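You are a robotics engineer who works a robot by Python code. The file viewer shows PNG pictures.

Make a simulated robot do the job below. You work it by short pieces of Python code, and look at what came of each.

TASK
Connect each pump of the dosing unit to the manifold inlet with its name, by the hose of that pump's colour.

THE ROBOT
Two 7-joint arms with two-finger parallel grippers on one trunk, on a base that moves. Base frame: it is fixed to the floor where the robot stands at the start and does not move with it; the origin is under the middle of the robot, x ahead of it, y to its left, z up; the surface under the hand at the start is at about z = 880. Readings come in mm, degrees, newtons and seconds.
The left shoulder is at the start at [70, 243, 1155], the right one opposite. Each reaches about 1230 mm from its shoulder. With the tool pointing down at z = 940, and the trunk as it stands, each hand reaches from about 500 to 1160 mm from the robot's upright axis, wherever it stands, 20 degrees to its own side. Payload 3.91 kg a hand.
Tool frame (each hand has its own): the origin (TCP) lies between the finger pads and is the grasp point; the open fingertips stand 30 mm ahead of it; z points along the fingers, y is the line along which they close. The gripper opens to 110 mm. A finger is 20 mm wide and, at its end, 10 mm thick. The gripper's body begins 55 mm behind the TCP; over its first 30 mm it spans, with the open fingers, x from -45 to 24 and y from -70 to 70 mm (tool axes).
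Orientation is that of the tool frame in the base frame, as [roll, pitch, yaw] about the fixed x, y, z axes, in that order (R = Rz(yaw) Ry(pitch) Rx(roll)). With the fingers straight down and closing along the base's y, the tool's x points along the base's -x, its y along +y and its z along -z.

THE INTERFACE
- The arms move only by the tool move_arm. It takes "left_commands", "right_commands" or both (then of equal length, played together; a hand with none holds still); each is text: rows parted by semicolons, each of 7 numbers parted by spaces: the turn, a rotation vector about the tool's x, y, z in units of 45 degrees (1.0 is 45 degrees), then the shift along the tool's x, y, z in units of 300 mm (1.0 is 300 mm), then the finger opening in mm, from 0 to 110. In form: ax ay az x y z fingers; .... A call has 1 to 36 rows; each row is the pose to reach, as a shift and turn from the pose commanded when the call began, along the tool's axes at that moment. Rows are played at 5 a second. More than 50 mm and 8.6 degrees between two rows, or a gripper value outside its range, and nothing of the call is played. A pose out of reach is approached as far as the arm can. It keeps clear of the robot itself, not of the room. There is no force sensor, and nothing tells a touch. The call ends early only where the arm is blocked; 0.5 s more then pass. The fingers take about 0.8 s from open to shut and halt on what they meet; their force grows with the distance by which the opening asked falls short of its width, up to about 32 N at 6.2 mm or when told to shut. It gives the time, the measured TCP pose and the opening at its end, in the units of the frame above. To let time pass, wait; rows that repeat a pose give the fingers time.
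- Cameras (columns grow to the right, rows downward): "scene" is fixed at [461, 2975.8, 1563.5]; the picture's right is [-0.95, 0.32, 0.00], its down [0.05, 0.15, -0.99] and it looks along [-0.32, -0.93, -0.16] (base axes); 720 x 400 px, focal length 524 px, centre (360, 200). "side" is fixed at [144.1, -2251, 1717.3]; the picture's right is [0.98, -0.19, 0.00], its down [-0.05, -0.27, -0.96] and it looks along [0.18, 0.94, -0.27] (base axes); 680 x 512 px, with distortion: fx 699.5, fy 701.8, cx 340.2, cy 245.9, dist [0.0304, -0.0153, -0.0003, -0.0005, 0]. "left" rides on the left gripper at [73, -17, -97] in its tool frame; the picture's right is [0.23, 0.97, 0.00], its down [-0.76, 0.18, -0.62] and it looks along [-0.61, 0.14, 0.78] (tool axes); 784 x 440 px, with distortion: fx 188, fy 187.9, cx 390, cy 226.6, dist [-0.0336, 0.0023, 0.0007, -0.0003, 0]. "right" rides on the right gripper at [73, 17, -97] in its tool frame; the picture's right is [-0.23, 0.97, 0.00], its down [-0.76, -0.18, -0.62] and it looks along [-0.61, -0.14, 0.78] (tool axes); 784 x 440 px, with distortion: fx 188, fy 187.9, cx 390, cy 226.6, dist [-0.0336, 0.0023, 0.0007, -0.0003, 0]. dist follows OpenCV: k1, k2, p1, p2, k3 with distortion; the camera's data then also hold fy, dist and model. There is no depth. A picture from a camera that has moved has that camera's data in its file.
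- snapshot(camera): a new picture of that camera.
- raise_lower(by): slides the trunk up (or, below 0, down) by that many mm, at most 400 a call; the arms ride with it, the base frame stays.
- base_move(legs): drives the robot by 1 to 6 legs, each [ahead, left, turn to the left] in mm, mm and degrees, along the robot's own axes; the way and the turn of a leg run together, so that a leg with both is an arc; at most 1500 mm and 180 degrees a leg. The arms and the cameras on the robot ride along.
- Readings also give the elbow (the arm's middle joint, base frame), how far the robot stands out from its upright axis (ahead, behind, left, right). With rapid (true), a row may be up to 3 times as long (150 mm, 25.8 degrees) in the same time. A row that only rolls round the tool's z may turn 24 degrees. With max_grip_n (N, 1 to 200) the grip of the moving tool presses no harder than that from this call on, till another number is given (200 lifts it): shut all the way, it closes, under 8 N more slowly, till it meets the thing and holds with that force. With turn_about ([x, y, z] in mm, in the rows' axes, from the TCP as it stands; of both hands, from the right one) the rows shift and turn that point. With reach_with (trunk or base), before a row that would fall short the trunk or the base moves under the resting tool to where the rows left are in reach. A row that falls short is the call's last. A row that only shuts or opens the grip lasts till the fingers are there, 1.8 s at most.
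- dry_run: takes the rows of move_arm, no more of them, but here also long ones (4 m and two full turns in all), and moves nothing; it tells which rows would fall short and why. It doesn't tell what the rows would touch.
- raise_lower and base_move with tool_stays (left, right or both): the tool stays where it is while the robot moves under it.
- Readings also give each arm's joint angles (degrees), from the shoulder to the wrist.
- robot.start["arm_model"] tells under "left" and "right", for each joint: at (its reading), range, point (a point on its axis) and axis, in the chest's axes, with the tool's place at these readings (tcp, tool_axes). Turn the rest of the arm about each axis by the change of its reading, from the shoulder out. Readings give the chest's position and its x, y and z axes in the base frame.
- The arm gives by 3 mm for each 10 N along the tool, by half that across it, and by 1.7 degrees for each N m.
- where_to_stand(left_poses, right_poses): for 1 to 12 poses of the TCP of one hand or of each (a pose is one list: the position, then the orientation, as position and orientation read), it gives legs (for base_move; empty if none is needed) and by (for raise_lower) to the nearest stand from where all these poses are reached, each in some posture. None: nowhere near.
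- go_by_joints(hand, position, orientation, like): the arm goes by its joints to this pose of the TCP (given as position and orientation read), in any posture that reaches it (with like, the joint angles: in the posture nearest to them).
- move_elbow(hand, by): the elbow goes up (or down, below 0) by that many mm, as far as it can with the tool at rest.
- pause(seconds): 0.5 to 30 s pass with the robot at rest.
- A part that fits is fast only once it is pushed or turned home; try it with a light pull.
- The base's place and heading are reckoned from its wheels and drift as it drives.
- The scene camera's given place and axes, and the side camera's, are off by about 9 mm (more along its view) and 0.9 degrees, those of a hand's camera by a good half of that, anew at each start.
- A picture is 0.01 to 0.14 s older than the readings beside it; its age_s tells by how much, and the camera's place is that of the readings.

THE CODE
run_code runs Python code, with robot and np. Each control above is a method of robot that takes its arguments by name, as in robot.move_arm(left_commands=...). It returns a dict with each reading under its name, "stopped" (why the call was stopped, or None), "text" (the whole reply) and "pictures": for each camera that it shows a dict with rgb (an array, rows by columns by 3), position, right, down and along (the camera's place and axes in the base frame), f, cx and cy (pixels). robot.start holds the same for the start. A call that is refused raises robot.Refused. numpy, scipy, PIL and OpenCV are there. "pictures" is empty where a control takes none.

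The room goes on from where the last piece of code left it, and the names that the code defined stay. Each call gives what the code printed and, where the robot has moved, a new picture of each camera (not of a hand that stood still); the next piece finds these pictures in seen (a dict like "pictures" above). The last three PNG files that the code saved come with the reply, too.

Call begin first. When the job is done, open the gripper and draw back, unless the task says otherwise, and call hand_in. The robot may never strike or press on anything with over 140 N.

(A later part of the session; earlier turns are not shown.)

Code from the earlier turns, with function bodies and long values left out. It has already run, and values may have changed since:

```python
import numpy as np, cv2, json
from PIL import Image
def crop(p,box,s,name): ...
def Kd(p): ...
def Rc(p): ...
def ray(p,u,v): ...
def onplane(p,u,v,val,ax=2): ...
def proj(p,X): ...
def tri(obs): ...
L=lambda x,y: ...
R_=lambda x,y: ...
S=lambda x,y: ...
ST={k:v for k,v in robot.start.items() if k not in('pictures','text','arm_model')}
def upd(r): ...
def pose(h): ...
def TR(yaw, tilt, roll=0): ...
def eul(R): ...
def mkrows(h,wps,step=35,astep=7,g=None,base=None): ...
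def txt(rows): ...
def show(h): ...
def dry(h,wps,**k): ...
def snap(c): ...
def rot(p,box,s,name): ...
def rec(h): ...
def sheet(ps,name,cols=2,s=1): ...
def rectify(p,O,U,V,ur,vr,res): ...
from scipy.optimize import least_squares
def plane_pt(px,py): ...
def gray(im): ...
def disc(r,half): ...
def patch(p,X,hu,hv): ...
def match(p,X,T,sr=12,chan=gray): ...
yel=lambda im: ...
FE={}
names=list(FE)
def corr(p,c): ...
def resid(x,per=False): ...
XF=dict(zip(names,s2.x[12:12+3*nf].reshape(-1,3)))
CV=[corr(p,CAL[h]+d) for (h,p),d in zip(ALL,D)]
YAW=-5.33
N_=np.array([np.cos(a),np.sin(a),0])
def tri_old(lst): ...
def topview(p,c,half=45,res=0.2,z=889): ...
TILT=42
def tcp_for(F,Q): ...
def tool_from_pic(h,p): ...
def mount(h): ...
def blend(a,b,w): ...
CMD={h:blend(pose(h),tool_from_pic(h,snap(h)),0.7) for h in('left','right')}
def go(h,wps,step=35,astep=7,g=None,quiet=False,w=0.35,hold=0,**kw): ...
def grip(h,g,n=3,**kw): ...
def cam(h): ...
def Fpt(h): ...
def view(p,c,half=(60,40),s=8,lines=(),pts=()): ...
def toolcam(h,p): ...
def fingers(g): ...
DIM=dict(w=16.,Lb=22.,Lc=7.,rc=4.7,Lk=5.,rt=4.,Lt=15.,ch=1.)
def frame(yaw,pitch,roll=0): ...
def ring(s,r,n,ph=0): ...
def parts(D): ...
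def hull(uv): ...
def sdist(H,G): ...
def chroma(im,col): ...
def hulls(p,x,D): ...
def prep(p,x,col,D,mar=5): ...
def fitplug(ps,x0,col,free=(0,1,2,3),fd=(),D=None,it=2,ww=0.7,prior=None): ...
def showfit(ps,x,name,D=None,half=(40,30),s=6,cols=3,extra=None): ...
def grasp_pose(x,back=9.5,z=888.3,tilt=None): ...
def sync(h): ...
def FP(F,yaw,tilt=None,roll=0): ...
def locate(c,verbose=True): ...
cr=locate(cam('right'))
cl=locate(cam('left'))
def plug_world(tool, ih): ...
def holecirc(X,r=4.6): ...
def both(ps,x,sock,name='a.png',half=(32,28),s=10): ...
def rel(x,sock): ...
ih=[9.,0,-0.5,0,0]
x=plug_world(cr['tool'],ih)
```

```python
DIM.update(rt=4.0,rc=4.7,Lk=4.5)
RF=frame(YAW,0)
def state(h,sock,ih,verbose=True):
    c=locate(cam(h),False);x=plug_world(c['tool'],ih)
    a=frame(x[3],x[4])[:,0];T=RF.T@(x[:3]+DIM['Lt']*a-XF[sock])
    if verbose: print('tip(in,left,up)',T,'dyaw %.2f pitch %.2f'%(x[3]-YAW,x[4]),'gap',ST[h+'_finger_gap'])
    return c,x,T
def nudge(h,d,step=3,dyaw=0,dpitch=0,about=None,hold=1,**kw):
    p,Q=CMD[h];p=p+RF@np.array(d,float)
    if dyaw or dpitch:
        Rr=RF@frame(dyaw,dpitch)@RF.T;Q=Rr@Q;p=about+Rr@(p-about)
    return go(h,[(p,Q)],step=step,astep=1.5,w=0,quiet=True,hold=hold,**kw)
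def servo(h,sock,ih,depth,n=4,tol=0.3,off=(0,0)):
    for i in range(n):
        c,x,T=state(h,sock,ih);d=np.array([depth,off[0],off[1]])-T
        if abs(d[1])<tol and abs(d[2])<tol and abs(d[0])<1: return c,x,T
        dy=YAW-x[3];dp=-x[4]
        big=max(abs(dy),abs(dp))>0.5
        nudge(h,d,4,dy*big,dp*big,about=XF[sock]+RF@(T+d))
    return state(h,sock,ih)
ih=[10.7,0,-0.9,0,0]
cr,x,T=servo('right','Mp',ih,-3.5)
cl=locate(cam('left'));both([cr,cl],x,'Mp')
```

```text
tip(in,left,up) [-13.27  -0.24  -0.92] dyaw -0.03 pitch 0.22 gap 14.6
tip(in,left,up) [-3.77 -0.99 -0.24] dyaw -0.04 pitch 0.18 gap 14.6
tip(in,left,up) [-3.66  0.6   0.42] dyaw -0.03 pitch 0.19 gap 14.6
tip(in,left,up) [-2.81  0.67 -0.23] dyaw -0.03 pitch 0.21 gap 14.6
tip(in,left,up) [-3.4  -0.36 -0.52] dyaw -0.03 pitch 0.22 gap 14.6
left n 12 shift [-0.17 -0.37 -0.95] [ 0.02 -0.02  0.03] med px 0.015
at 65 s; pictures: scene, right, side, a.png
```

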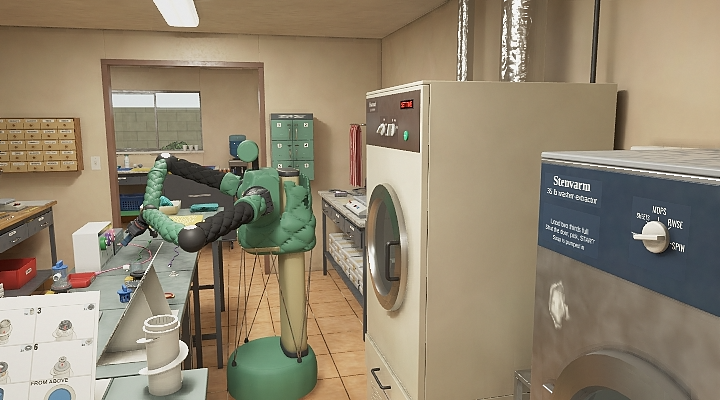

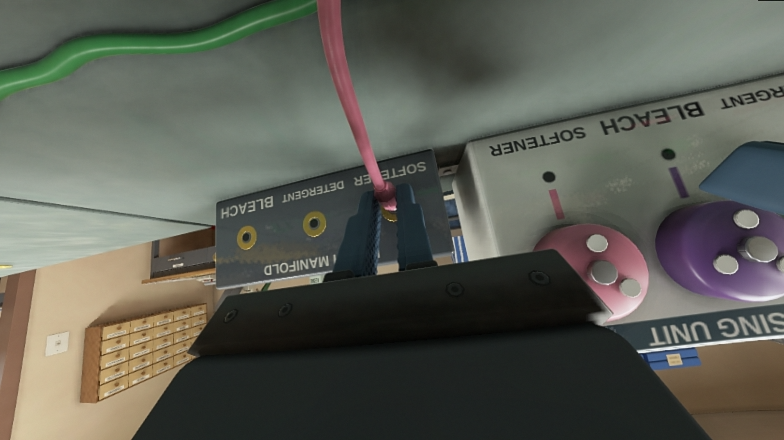

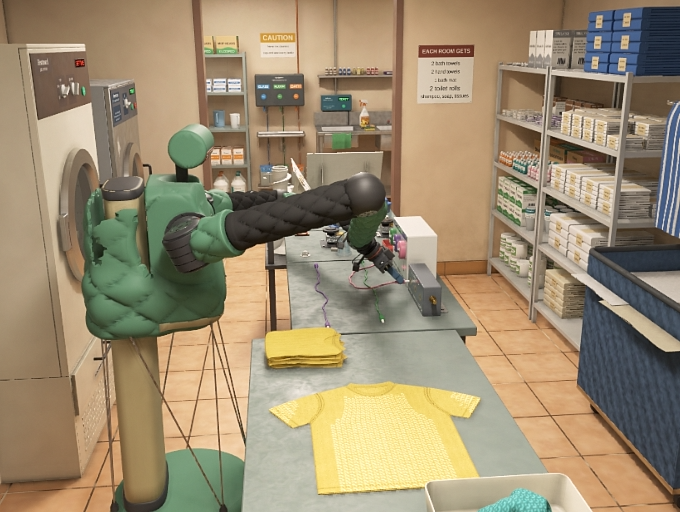

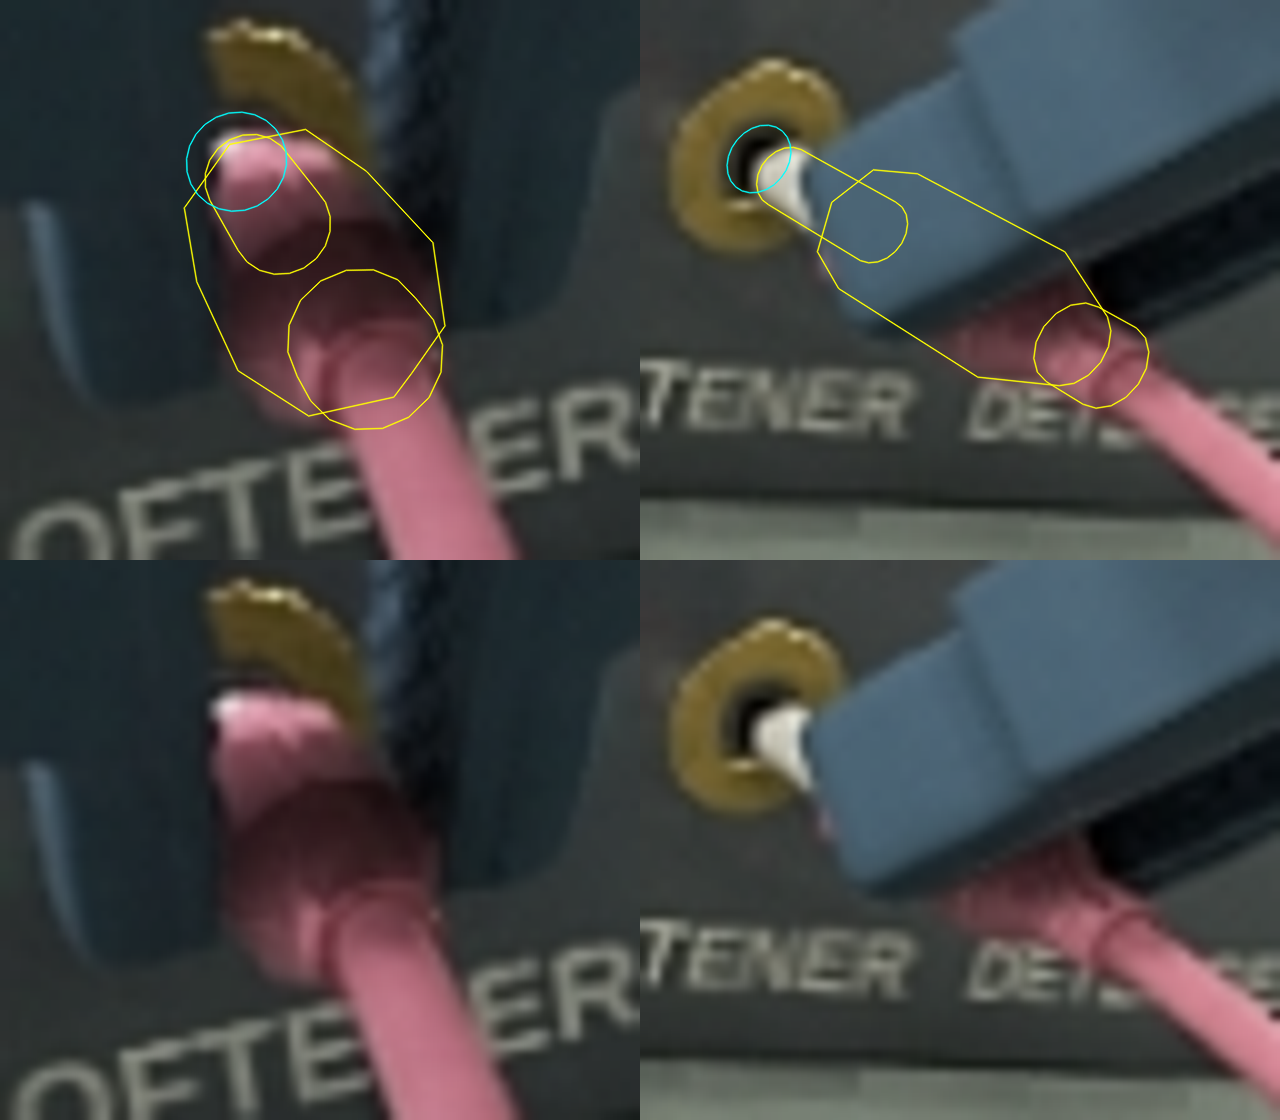

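```python
nudge('right',[8,0.3,0.4],step=2)
cr,x,T=state('right','Mp',ih)
cl=locate(cam('left'));both([cr,cl],x,'Mp')
```

```text
tip(in,left,up) [ 4.23 -1.2  -0.53] dyaw -0.28 pitch -0.04 gap 14.6
left n 12 shift [-0.17 -0.4  -0.91] [ 0.02 -0.03  0.03] med px 0.019
at 67 s; pictures: scene, right, side, a.png
```

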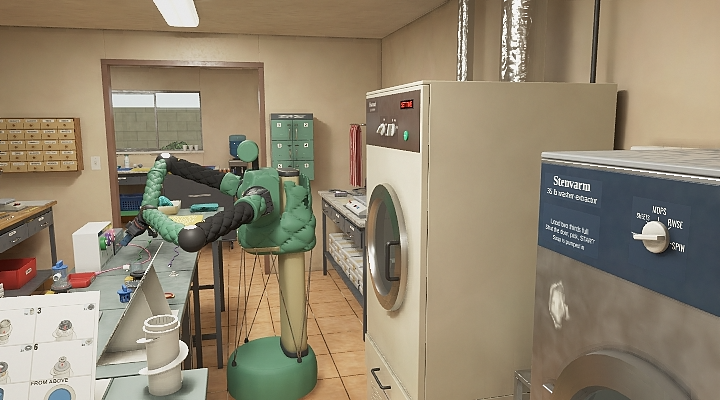

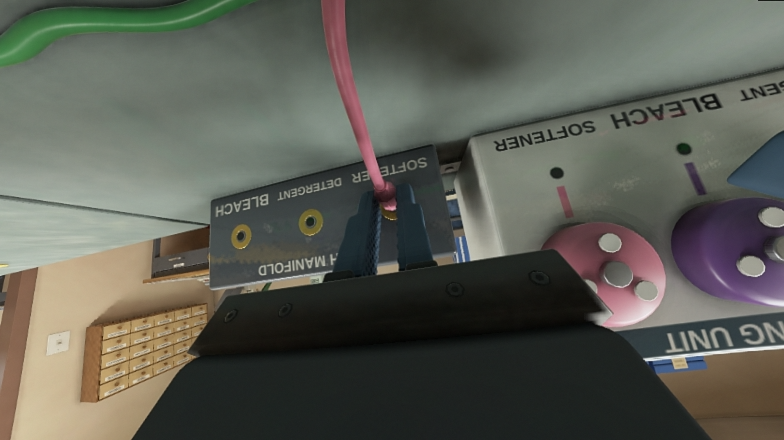

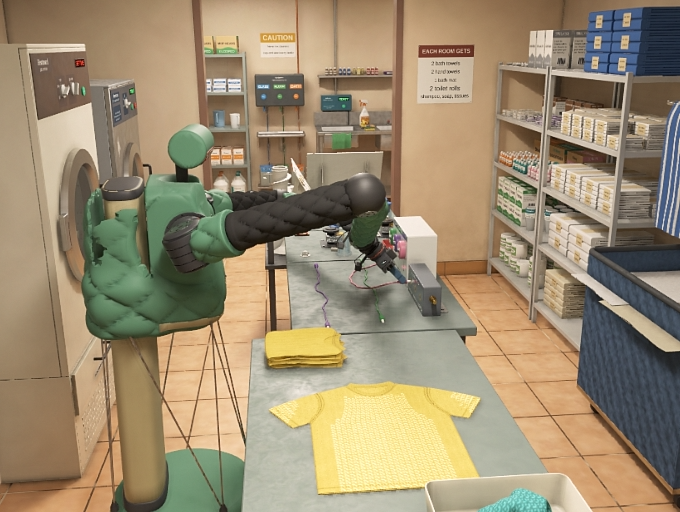

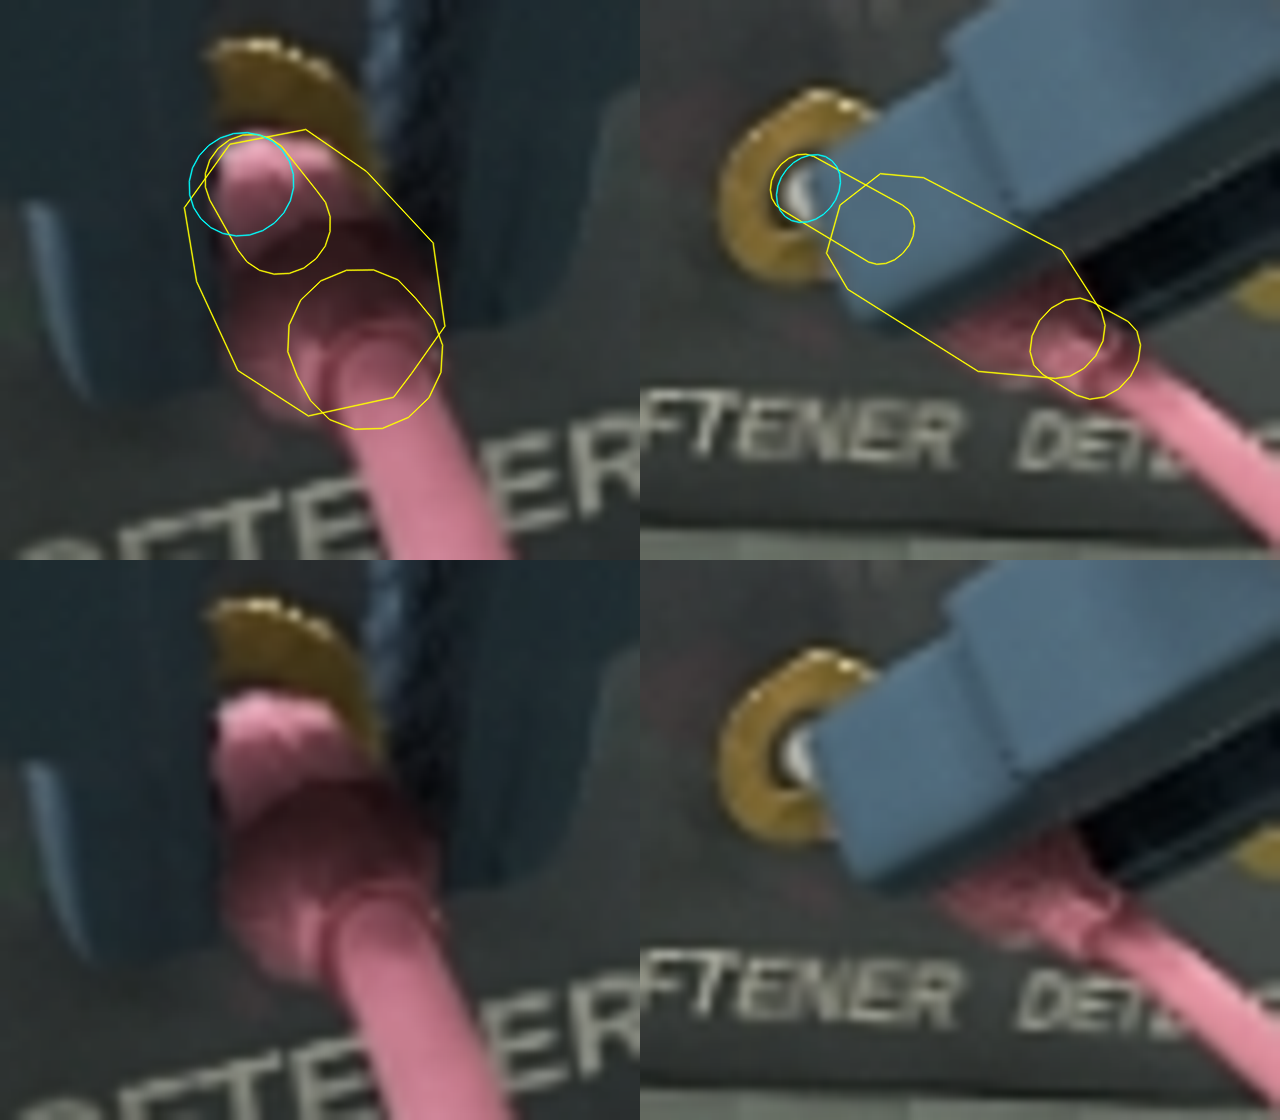

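```python
def row(ps,name,half=(28,26),s=6,cs=None):
    Image.fromarray(np.hstack([view(p,(387,198) if cs is None else cs[i],half,s) for i,p in enumerate(ps)])).save(name)
ps=[cr];tot=4.23
for d in([4,0.6,0.2],[4,0,0],[4,0,0]):
    nudge('right',d,step=2);tot+=d[0];print('cmd depth',tot,end=' ')
    cr,x,T=state('right','Mp',ih);ps.append(cr)
    if tot-T[0]>5: break
cl=locate(cam('left'));both([cr,cl],x,'Mp');row(ps,'b.png')
```

```text
cmd depth 8.23 tip(in,left,up) [ 7.73 -0.96 -0.52] dyaw -0.34 pitch -0.34 gap 14.5
cmd depth 12.23 tip(in,left,up) [10.3  -0.99 -0.52] dyaw -0.17 pitch -0.48 gap 14.5
cmd depth 16.23 tip(in,left,up) [11.69 -0.89 -0.54] dyaw -0.19 pitch -0.78 gap 14.5
left n 12 shift [-0.19 -0.28 -1.  ] [ 0.02 -0.02  0.03] med px 0.019
at 69 s; pictures: scene, right, side, a.png, b.png
```

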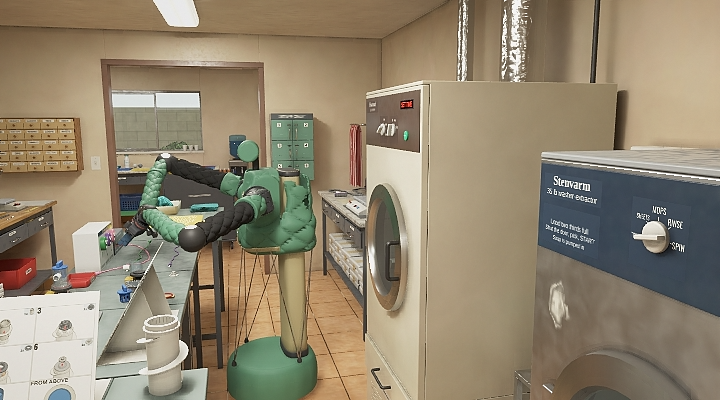

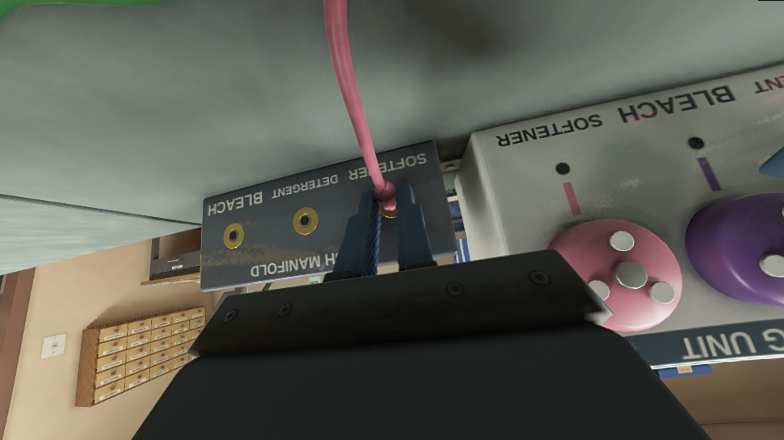

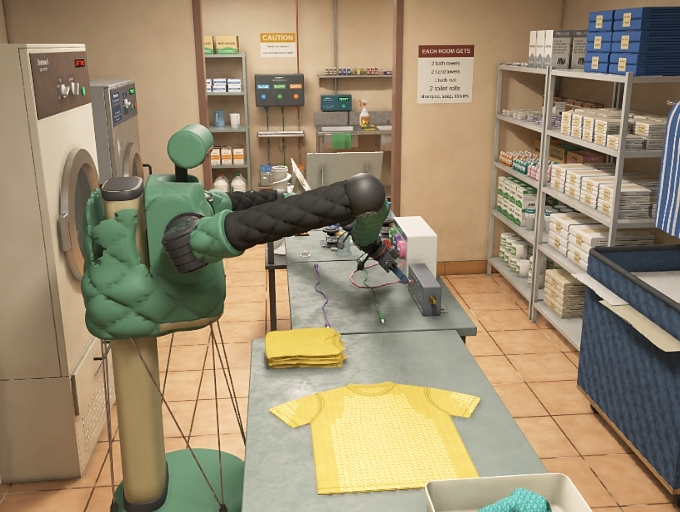

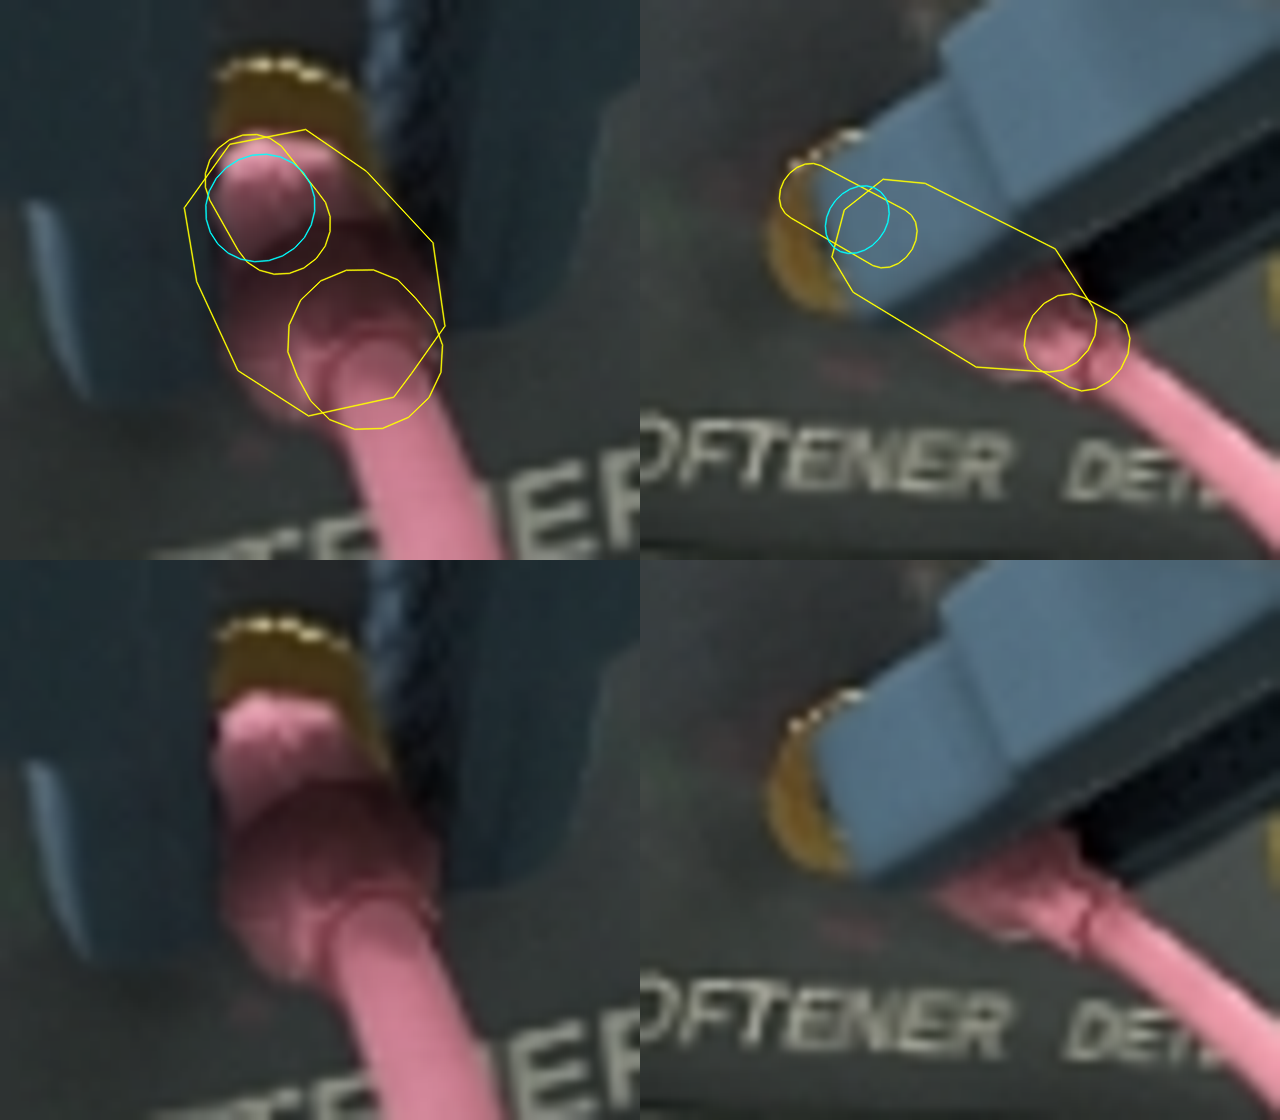

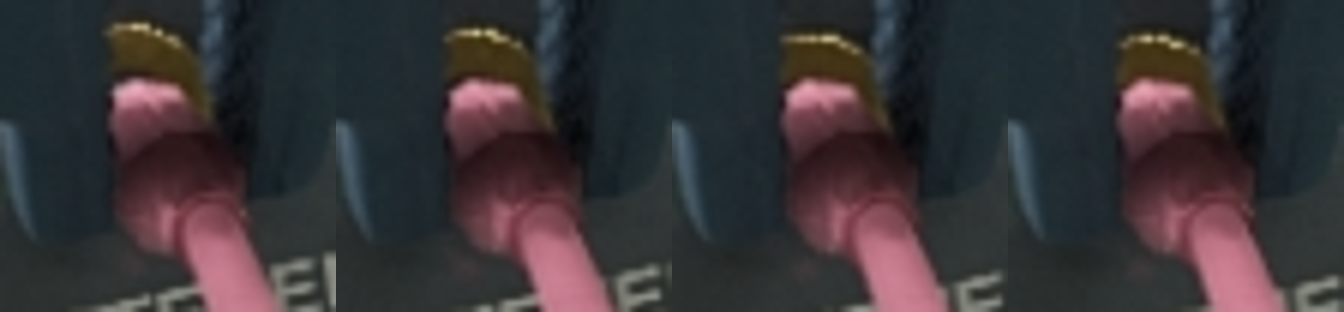

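```python
ps=[cr]
for d in([3,0,0],[3,0,0],[2,0,0]):
    nudge('right',d,step=1.5);tot+=d[0];print('cmd depth',tot,end=' ')
    cr,x,T=state('right','Mp',ih);ps.append(cr)
    if tot-T[0]>9: break
cl=locate(cam('left'));both([cr,cl],x,'Mp');row(ps,'b.png')
```

```text
cmd depth 19.23 tip(in,left,up) [15.93 -0.82 -0.51] dyaw -0.09 pitch -0.78 gap 14.5
cmd depth 22.23 tip(in,left,up) [16.51 -0.8  -0.53] dyaw -0.16 pitch -1.04 gap 14.5
cmd depth 24.23 tip(in,left,up) [16.56 -0.73 -0.57] dyaw -0.07 pitch -1.28 gap 14.5
left n 13 shift [-0.4   0.01  0.21] [ 0.02 -0.04  0.01] med px 0.023
at 72 s; pictures: scene, right, side, a.png, b.png
```

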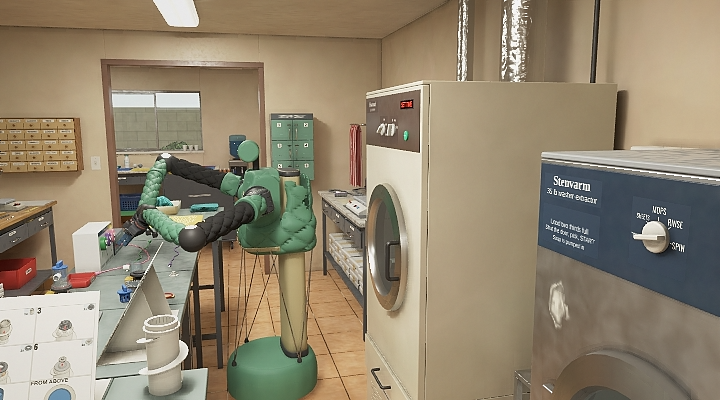

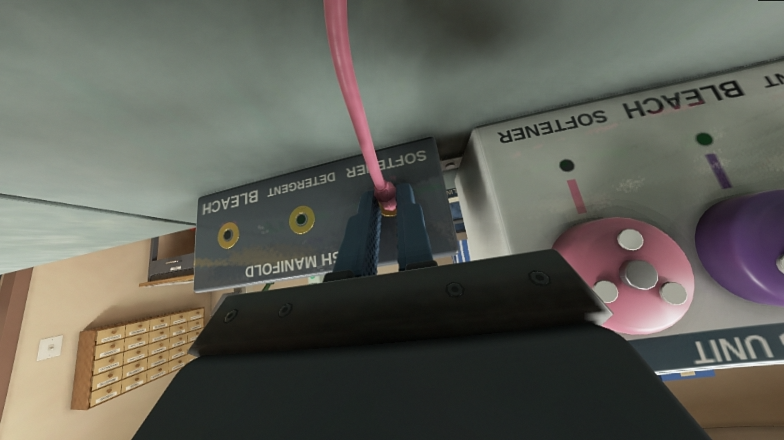

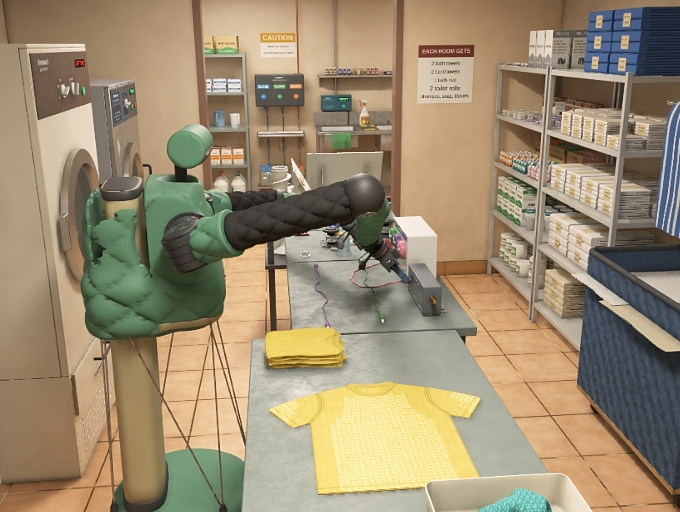

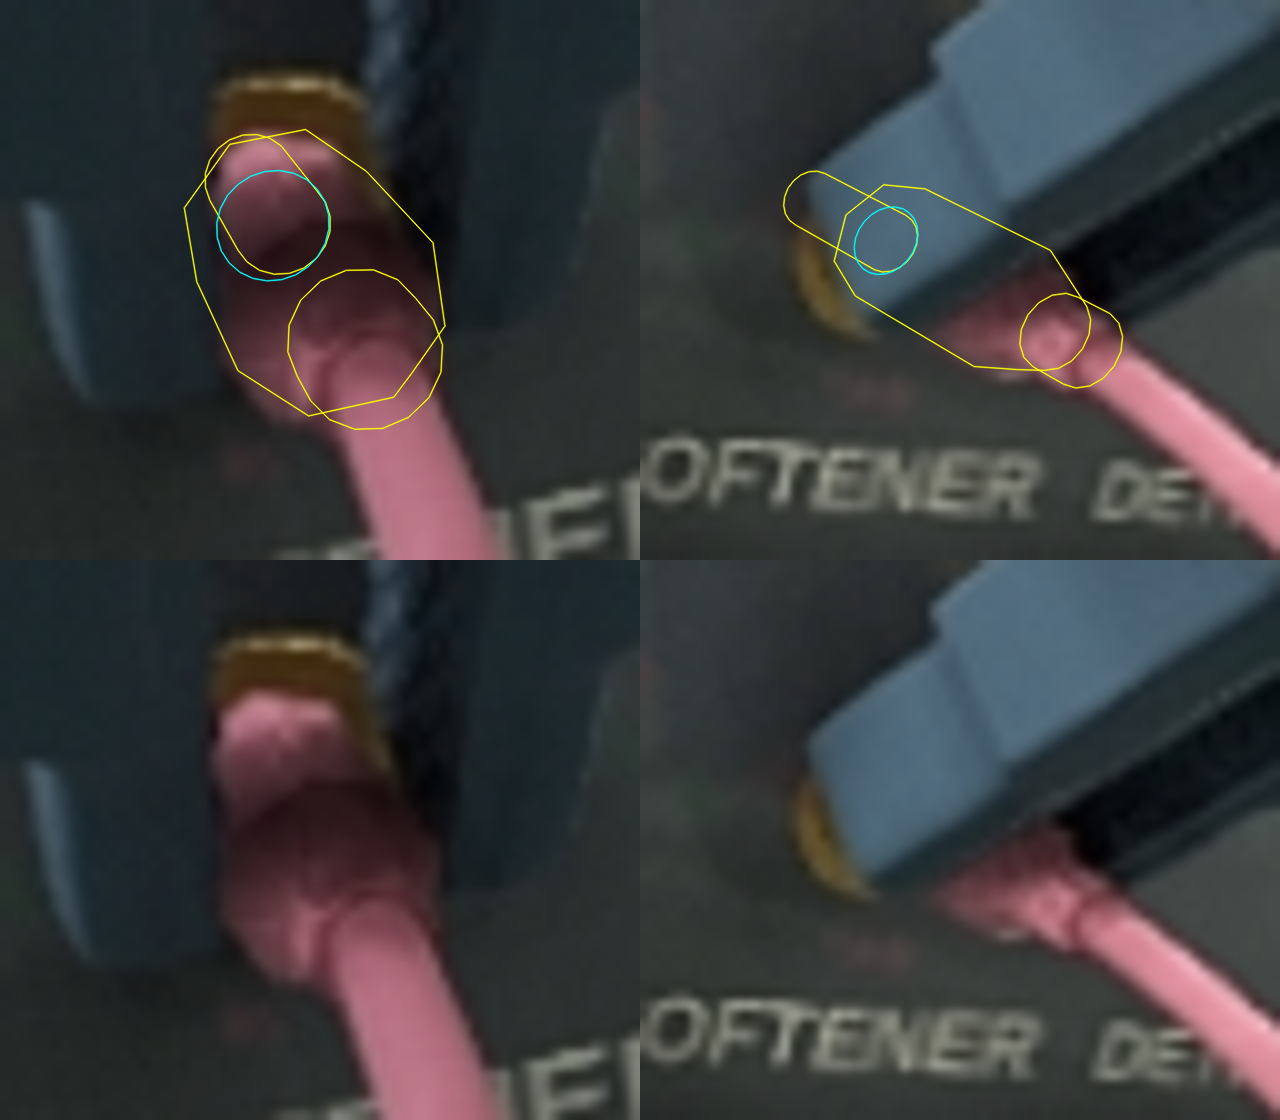

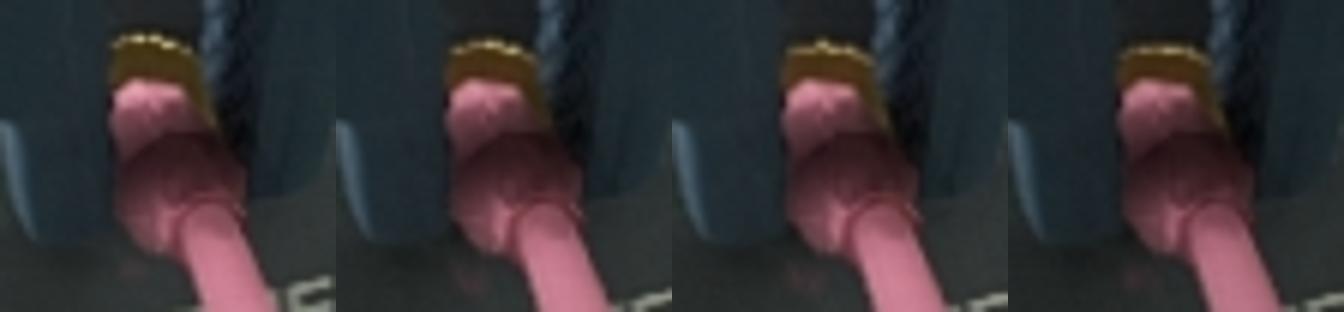

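```python
for d in(-7.7,-1.7,4.2,-2):
    nudge('right',[d,0,0],step=2);tot+=d;print('cmd depth',round(tot,1),end=' ')
    cr,x,T=state('right','Mp',ih)
grip('right',34,n=3)
sync('right');p,Q=CMD['right']
go('right',[(p-20*Q[:,2],Q,8),(p-20*Q[:,2]-25*N_+[0,0,25],Q,15)])
cr=locate(cam('right'));cl=locate(cam('left'))
xs=np.r_[XF['Mp'],YAW,0];both([cr,cl],xs,'Mp')
```

```text
cmd depth 16.5 tip(in,left,up) [16.54 -0.73 -0.4 ] dyaw -0.38 pitch -0.42 gap 14.5
cmd depth 14.8 tip(in,left,up) [16.5  -0.73 -0.35] dyaw -0.35 pitch -0.15 gap 14.5
cmd depth 19.0 tip(in,left,up) [16.49 -0.71 -0.38] dyaw -0.35 pitch -0.40 gap 14.5
cmd depth 17.0 tip(in,left,up) [16.5  -0.71 -0.39] dyaw -0.25 pitch -0.40 gap 14.5
right gap 34.5 None
right at [740.5 -28.5 993.9] err [0.32 1.28 0.12] [-0.02 -0.14  0.05] gap 34.5 J [116.1, 27.1, -121.5, 120.8, -124.1, 70.0, -70.9] elb [523.6, -459.1, 1363.2]
right n 13 shift [-0.31  0.67 -0.59] [ 0.   -0.04  0.02] med px 0.023
left n 13 shift [-0.49  0.04  0.1 ] [-0.01 -0.04  0.02] med px 0.021
at 78 s; pictures: scene, right, side, a.png
```

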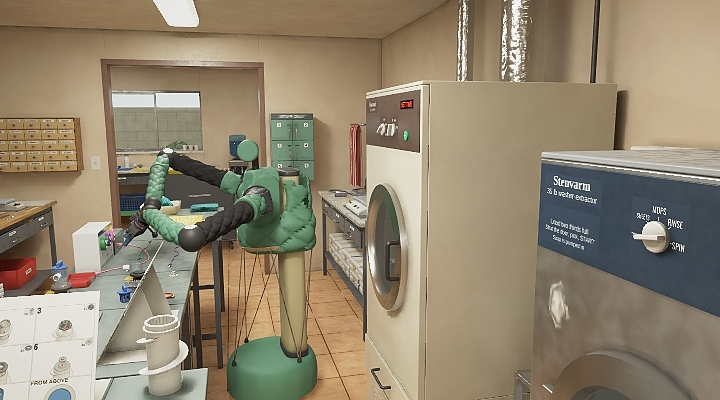

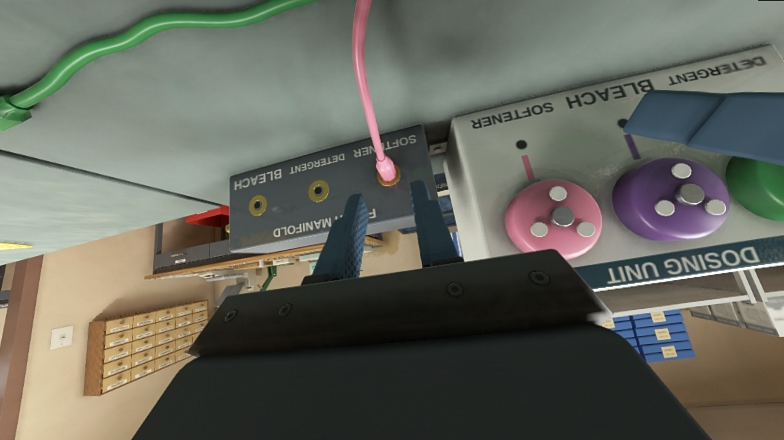

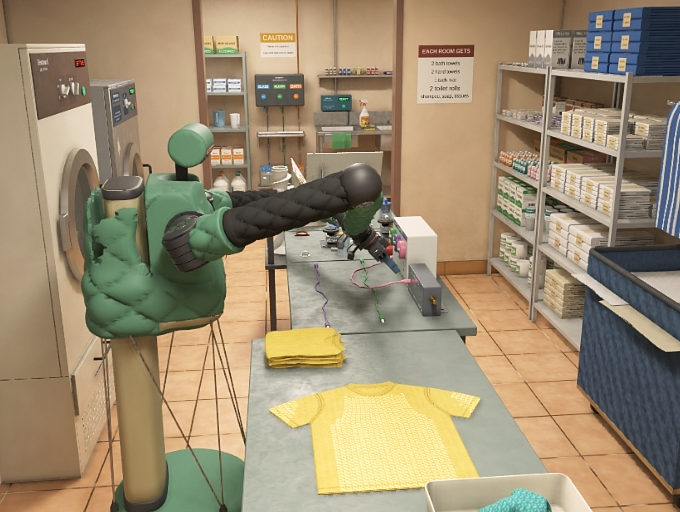

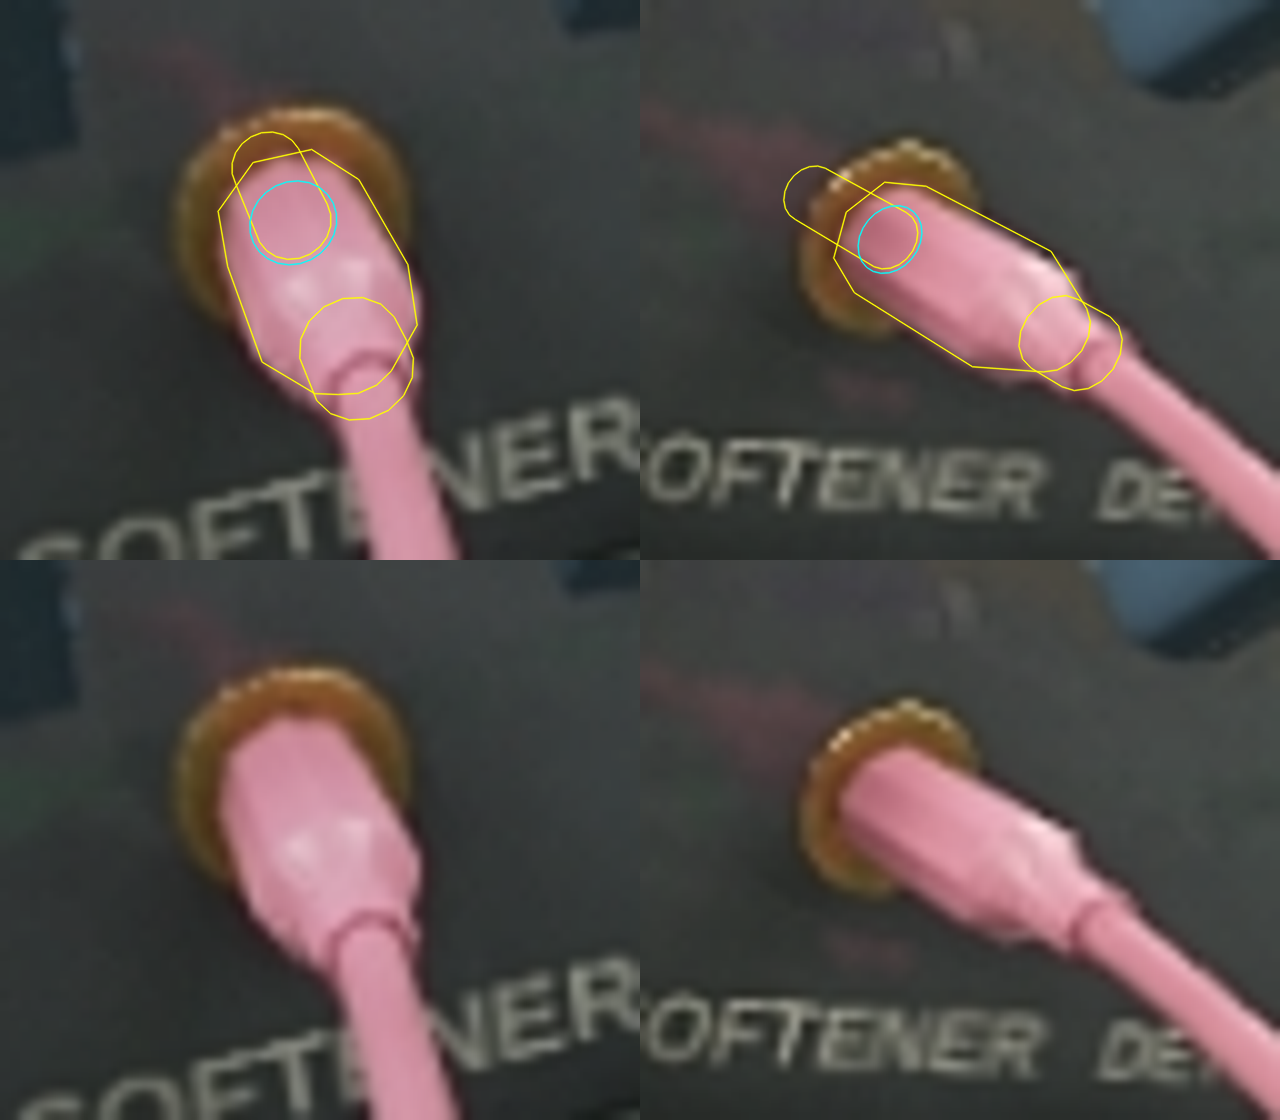

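```python
DIM.update(Lb=22.5,Lc=5.5,Lk=4.0,w=15.)
go('right',[FP([700,-130,1080],-5,20)])
sync('left')
go('left',[FP([720,200,1030],-15,30),FP([760,350,1000],0,10)],g=40)
c1=locate(cam('left'));c2=locate(cam('right'))
rot(c1,(240,40,560,260),4,'a.png')
```

```text
right at [ 687.8 -130.4 1109.7] err [-1.98 -1.29  1.51] [ 0.07 -0.31  0.13] gap 34.5 J [126.6, 41.5, -116.8, 122.0, -88.5, 71.8, -98.0] elb [422.7, -574.9, 1400.7]
left at [ 755.2  346.6 1033.4] err [ 0.41 -3.4   3.86] [-0.1   0.3  -0.22] gap 39.9 J [83.8, 60.7, -75.2, 110.7, -97.2, 93.1, -131.4] elb [363.8, 697.8, 1142.3]
left n 8 shift [-1.14 -0.45  0.96] [-0.02 -0.04  0.04] med px 0.049
right n 18 shift [ 0.33  1.1  -0.26] [ 0.02 -0.06  0.13] med px 0.029
at 82 s; pictures: scene, right, left, side, a.png
```

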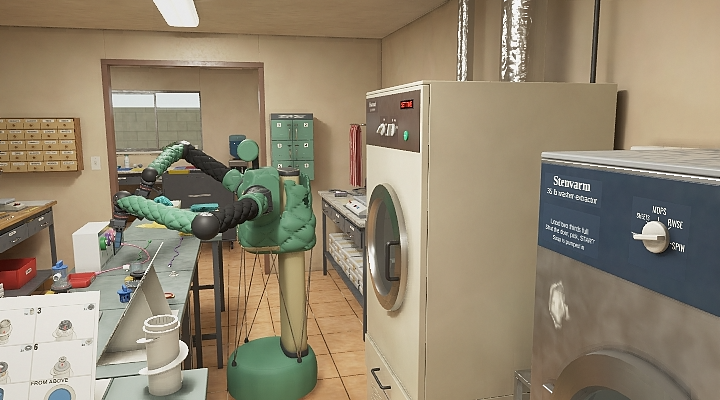

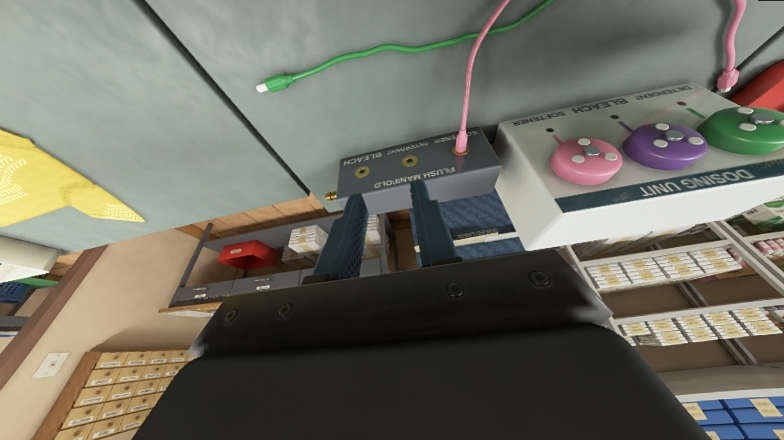

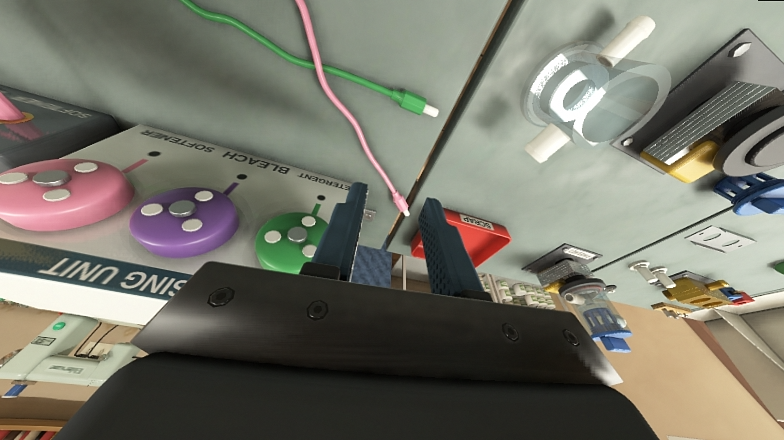

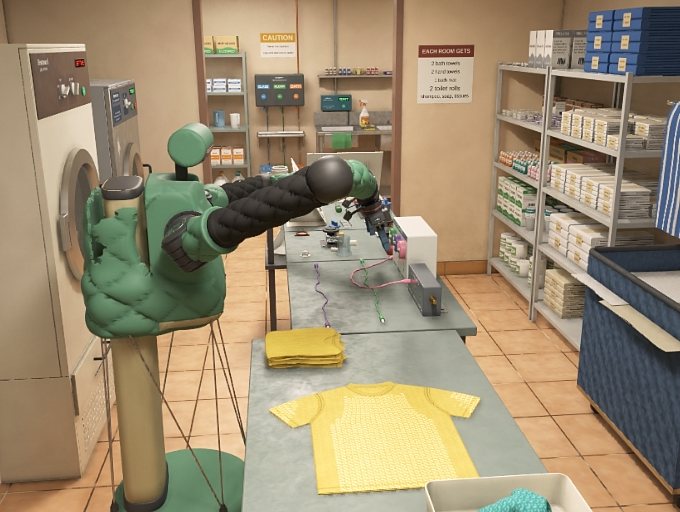

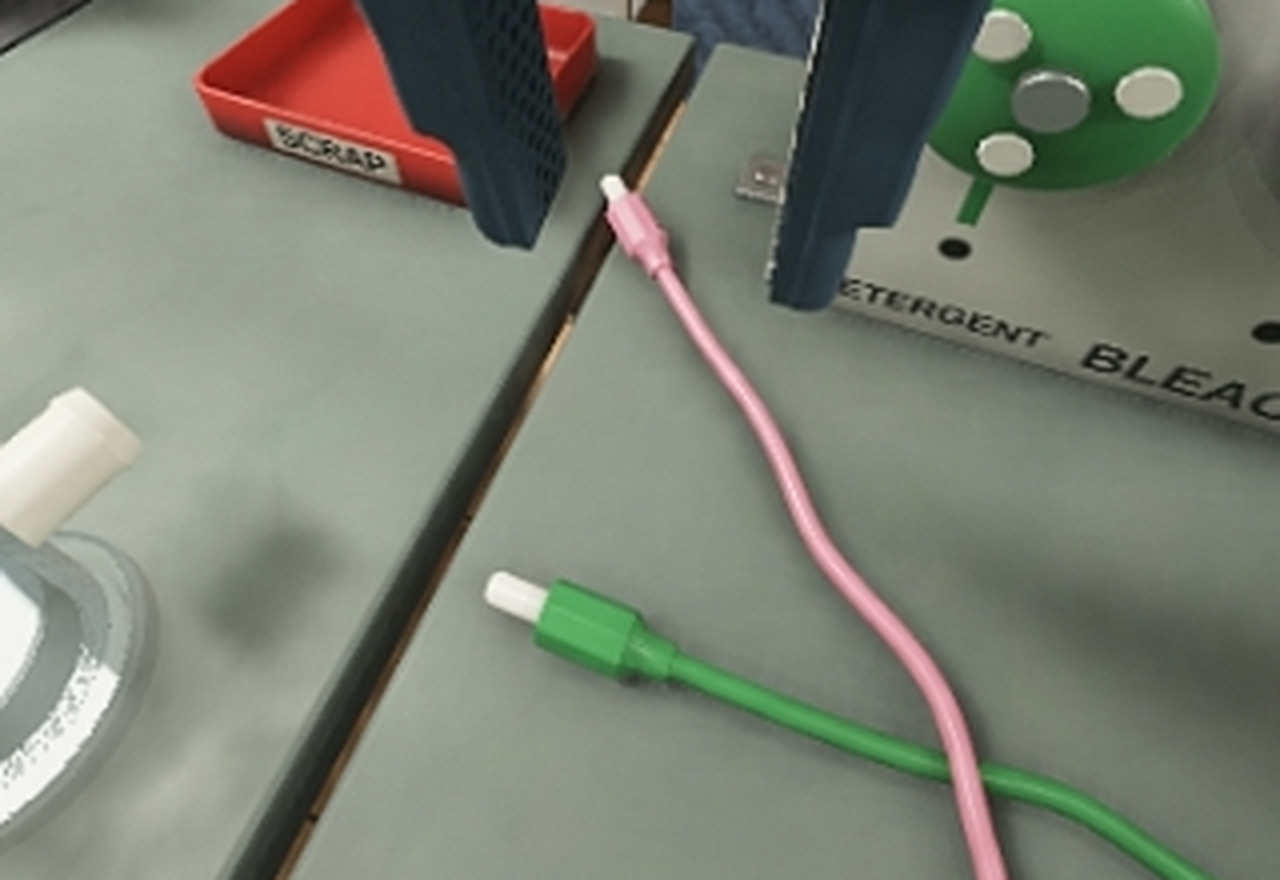

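```python
def px_rot(box,s,x,y):
    return box[2]-x/s-.5,box[3]-y/s-.5
box=(240,40,560,260)
A=onplane(c1,*px_rot(box,4,622,200),888);B=onplane(c1,*px_rot(box,4,660,265),888);print(A,B,np.degrees(np.arctan2(*(A-B)[[1,0]])))
print('tray corner',onplane(c1,*px_rot(box,4,470,205),880),onplane(c1,*px_rot(box,4,215,130),880),'clear bowl spout',tri([(c1,*px_rot(box,4,105,420)),(CV[1],468,125)]))
sync('left')
go('left',[FP([800,395,960],-15,15)])
c3=locate(cam('left'))
x0=np.r_[A,np.degrees(np.arctan2(*(A-B)[[1,0]])),0]
xq,_,e=fitplug([c1,c3,c2],x0,'p',free=(0,1,2,3,4),it=3);print(xq,e)
showfit([c1,c3,c2],xq,'a.png',half=(30,30),s=7)
```

```text
[866.35 385.9  888.  ] [839.4  363.89 888.  ] 39.22405476711257
tray corner [854.66 445.49 880.  ] [865.48 570.2  880.  ] clear bowl spout (array([729.1 , 480.13, 924.4 ]), [0.8, 0.8])
left at [792.7 398.8 988.8] err [ 0.2   1.79 -0.18] [-0.15 -0.17 -0.33] gap 39.9 J [79.8, 63.8, -75.2, 106.1, -100.0, 82.7, -153.7] elb [337.9, 711.0, 1125.7]
left n 10 shift [-0.18 -0.03  0.17] [-0.02  0.02  0.02] med px 0.034
[862.34 383.46 888.93  39.82   2.17] 0.23656406899304042
at 83 s; pictures: scene, left, side, a.png
```

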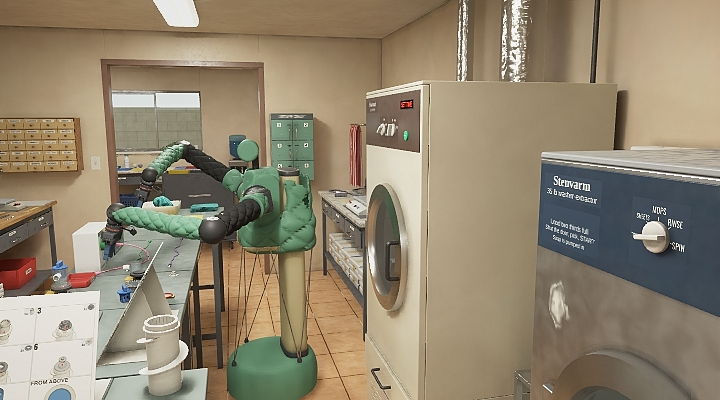

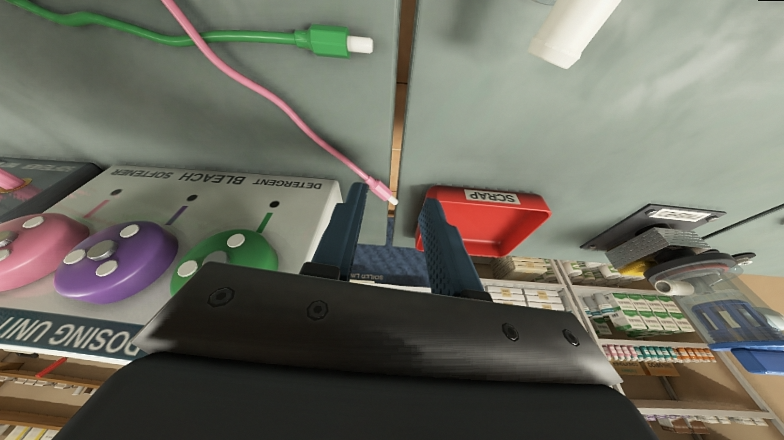

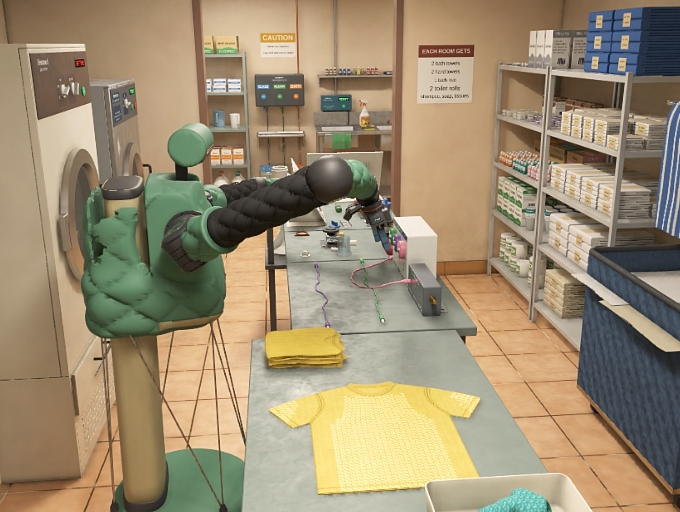

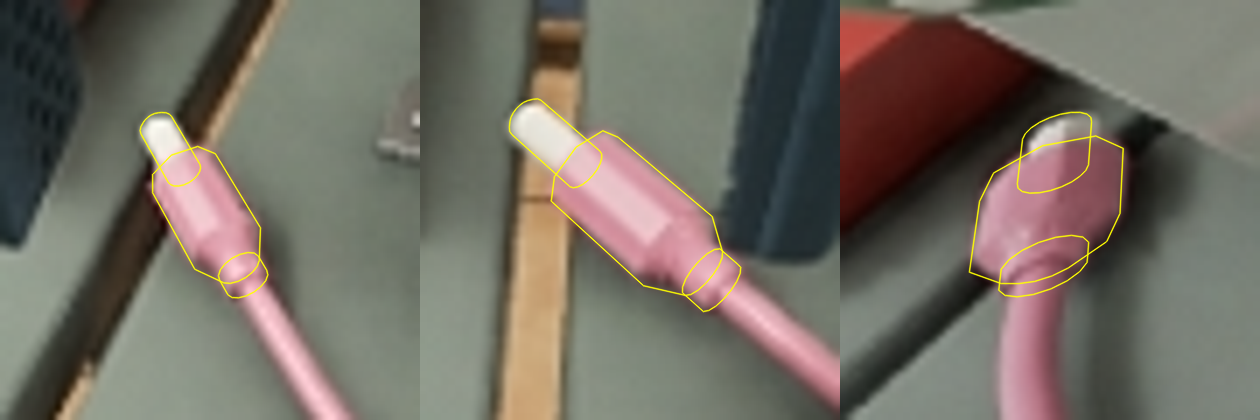

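```python
def hosepts(ps,col,p0,p1,n=10,lat=25,zr=(882,915)):
    masks=[cv2.GaussianBlur(chroma(p['rgb'],col),(0,0),1.5) for p in ps]
    p0=np.array(p0,float);p1=np.array(p1,float);d=(p1-p0)/np.linalg.norm(p1-p0);nn=np.array([-d[1],d[0]]);out=[]
    for t in np.linspace(0,1,n):
        l,z=np.meshgrid(np.arange(-lat,lat,.5),np.arange(*zr,.5));c=p0+(p1-p0)*t
        X=np.stack([c[0]+l*nn[0],c[1]+l*nn[1],z],-1).reshape(-1,3);sc=np.ones(len(X))
        for p,m in zip(ps,masks):
            uv=proj(p,X).astype(np.float32);sc*=cv2.remap(m,uv[:,0].reshape(l.shape),uv[:,1].reshape(l.shape),cv2.INTER_LINEAR).ravel()
        w=sc**6;out.append(np.r_[(X*w[:,None]).sum(0)/(w.sum()+1e-30),sc.max()])
    return np.array(out)
print(hosepts([c1,c3,c2,cl],'p',(830,355),(700,285),n=10))
tc=toolcam('left',c3)
for uv in((133,342),(623,382),(207,262),(575,312)): print(onplane(tc,*uv,24,0))
```

```text
[[829.44 356.03 888.35   0.92]
 [816.69 345.11 887.58   0.93]
 [804.53 333.1  887.26   0.94]
 [792.24 321.32 887.18   0.94]
 [778.9  311.49 886.75   0.96]
 [764.73 303.2  886.44   0.97]
 [751.97 292.29 887.34   0.98]
 [  0.     0.     0.     0.  ]
 [  0.     0.     0.     0.  ]
 [  0.     0.     0.     0.  ]]
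[ 24.   -52.79 -75.06]
[ 24.    53.74 -75.33]
[ 24.   -53.07 -57.09]
[ 24.    55.14 -56.46]
at 83 s; pictures: none, as the robot has not moved
```

```python
sync('left')
dry('left',[FP([770,330,960],34),FP([780,312.4,915],34)])
go('left',[FP([765,335,965],20,30),FP([778,312,925],34)],g=26,step=20,astep=5)
sync('left')
go('left',[FP([780,312.4,897],34)],step=8)
c1=locate(cam('left'));print(c1['tool'][0]+30*c1['tool'][1][:,2])
rot(c1,(290,120,490,270),6,'a.png')
```

```text
every row is in reach
left at [761.8 299.5 944.5] err [ 0.44 -1.27 -2.79] [0.07 0.17 0.23] gap 26.0 J [77.5, 55.0, -82.8, 120.6, -139.8, 96.8, -83.7] elb [402.3, 663.1, 1088.5]
left at [763.6 303.1 920.5] err [0.24 1.93 1.21] [0.07 0.17 0.13] gap 26.0 J [76.0, 55.1, -83.7, 119.9, -141.5, 95.2, -83.2] elb [401.5, 667.1, 1078.3]
left n 2 shift [ 0.72  0.01 -1.11] [0.   0.   0.02] med px 0.006
[780.7  314.02 897.86]
at 87 s; pictures: scene, left, side, a.png
```

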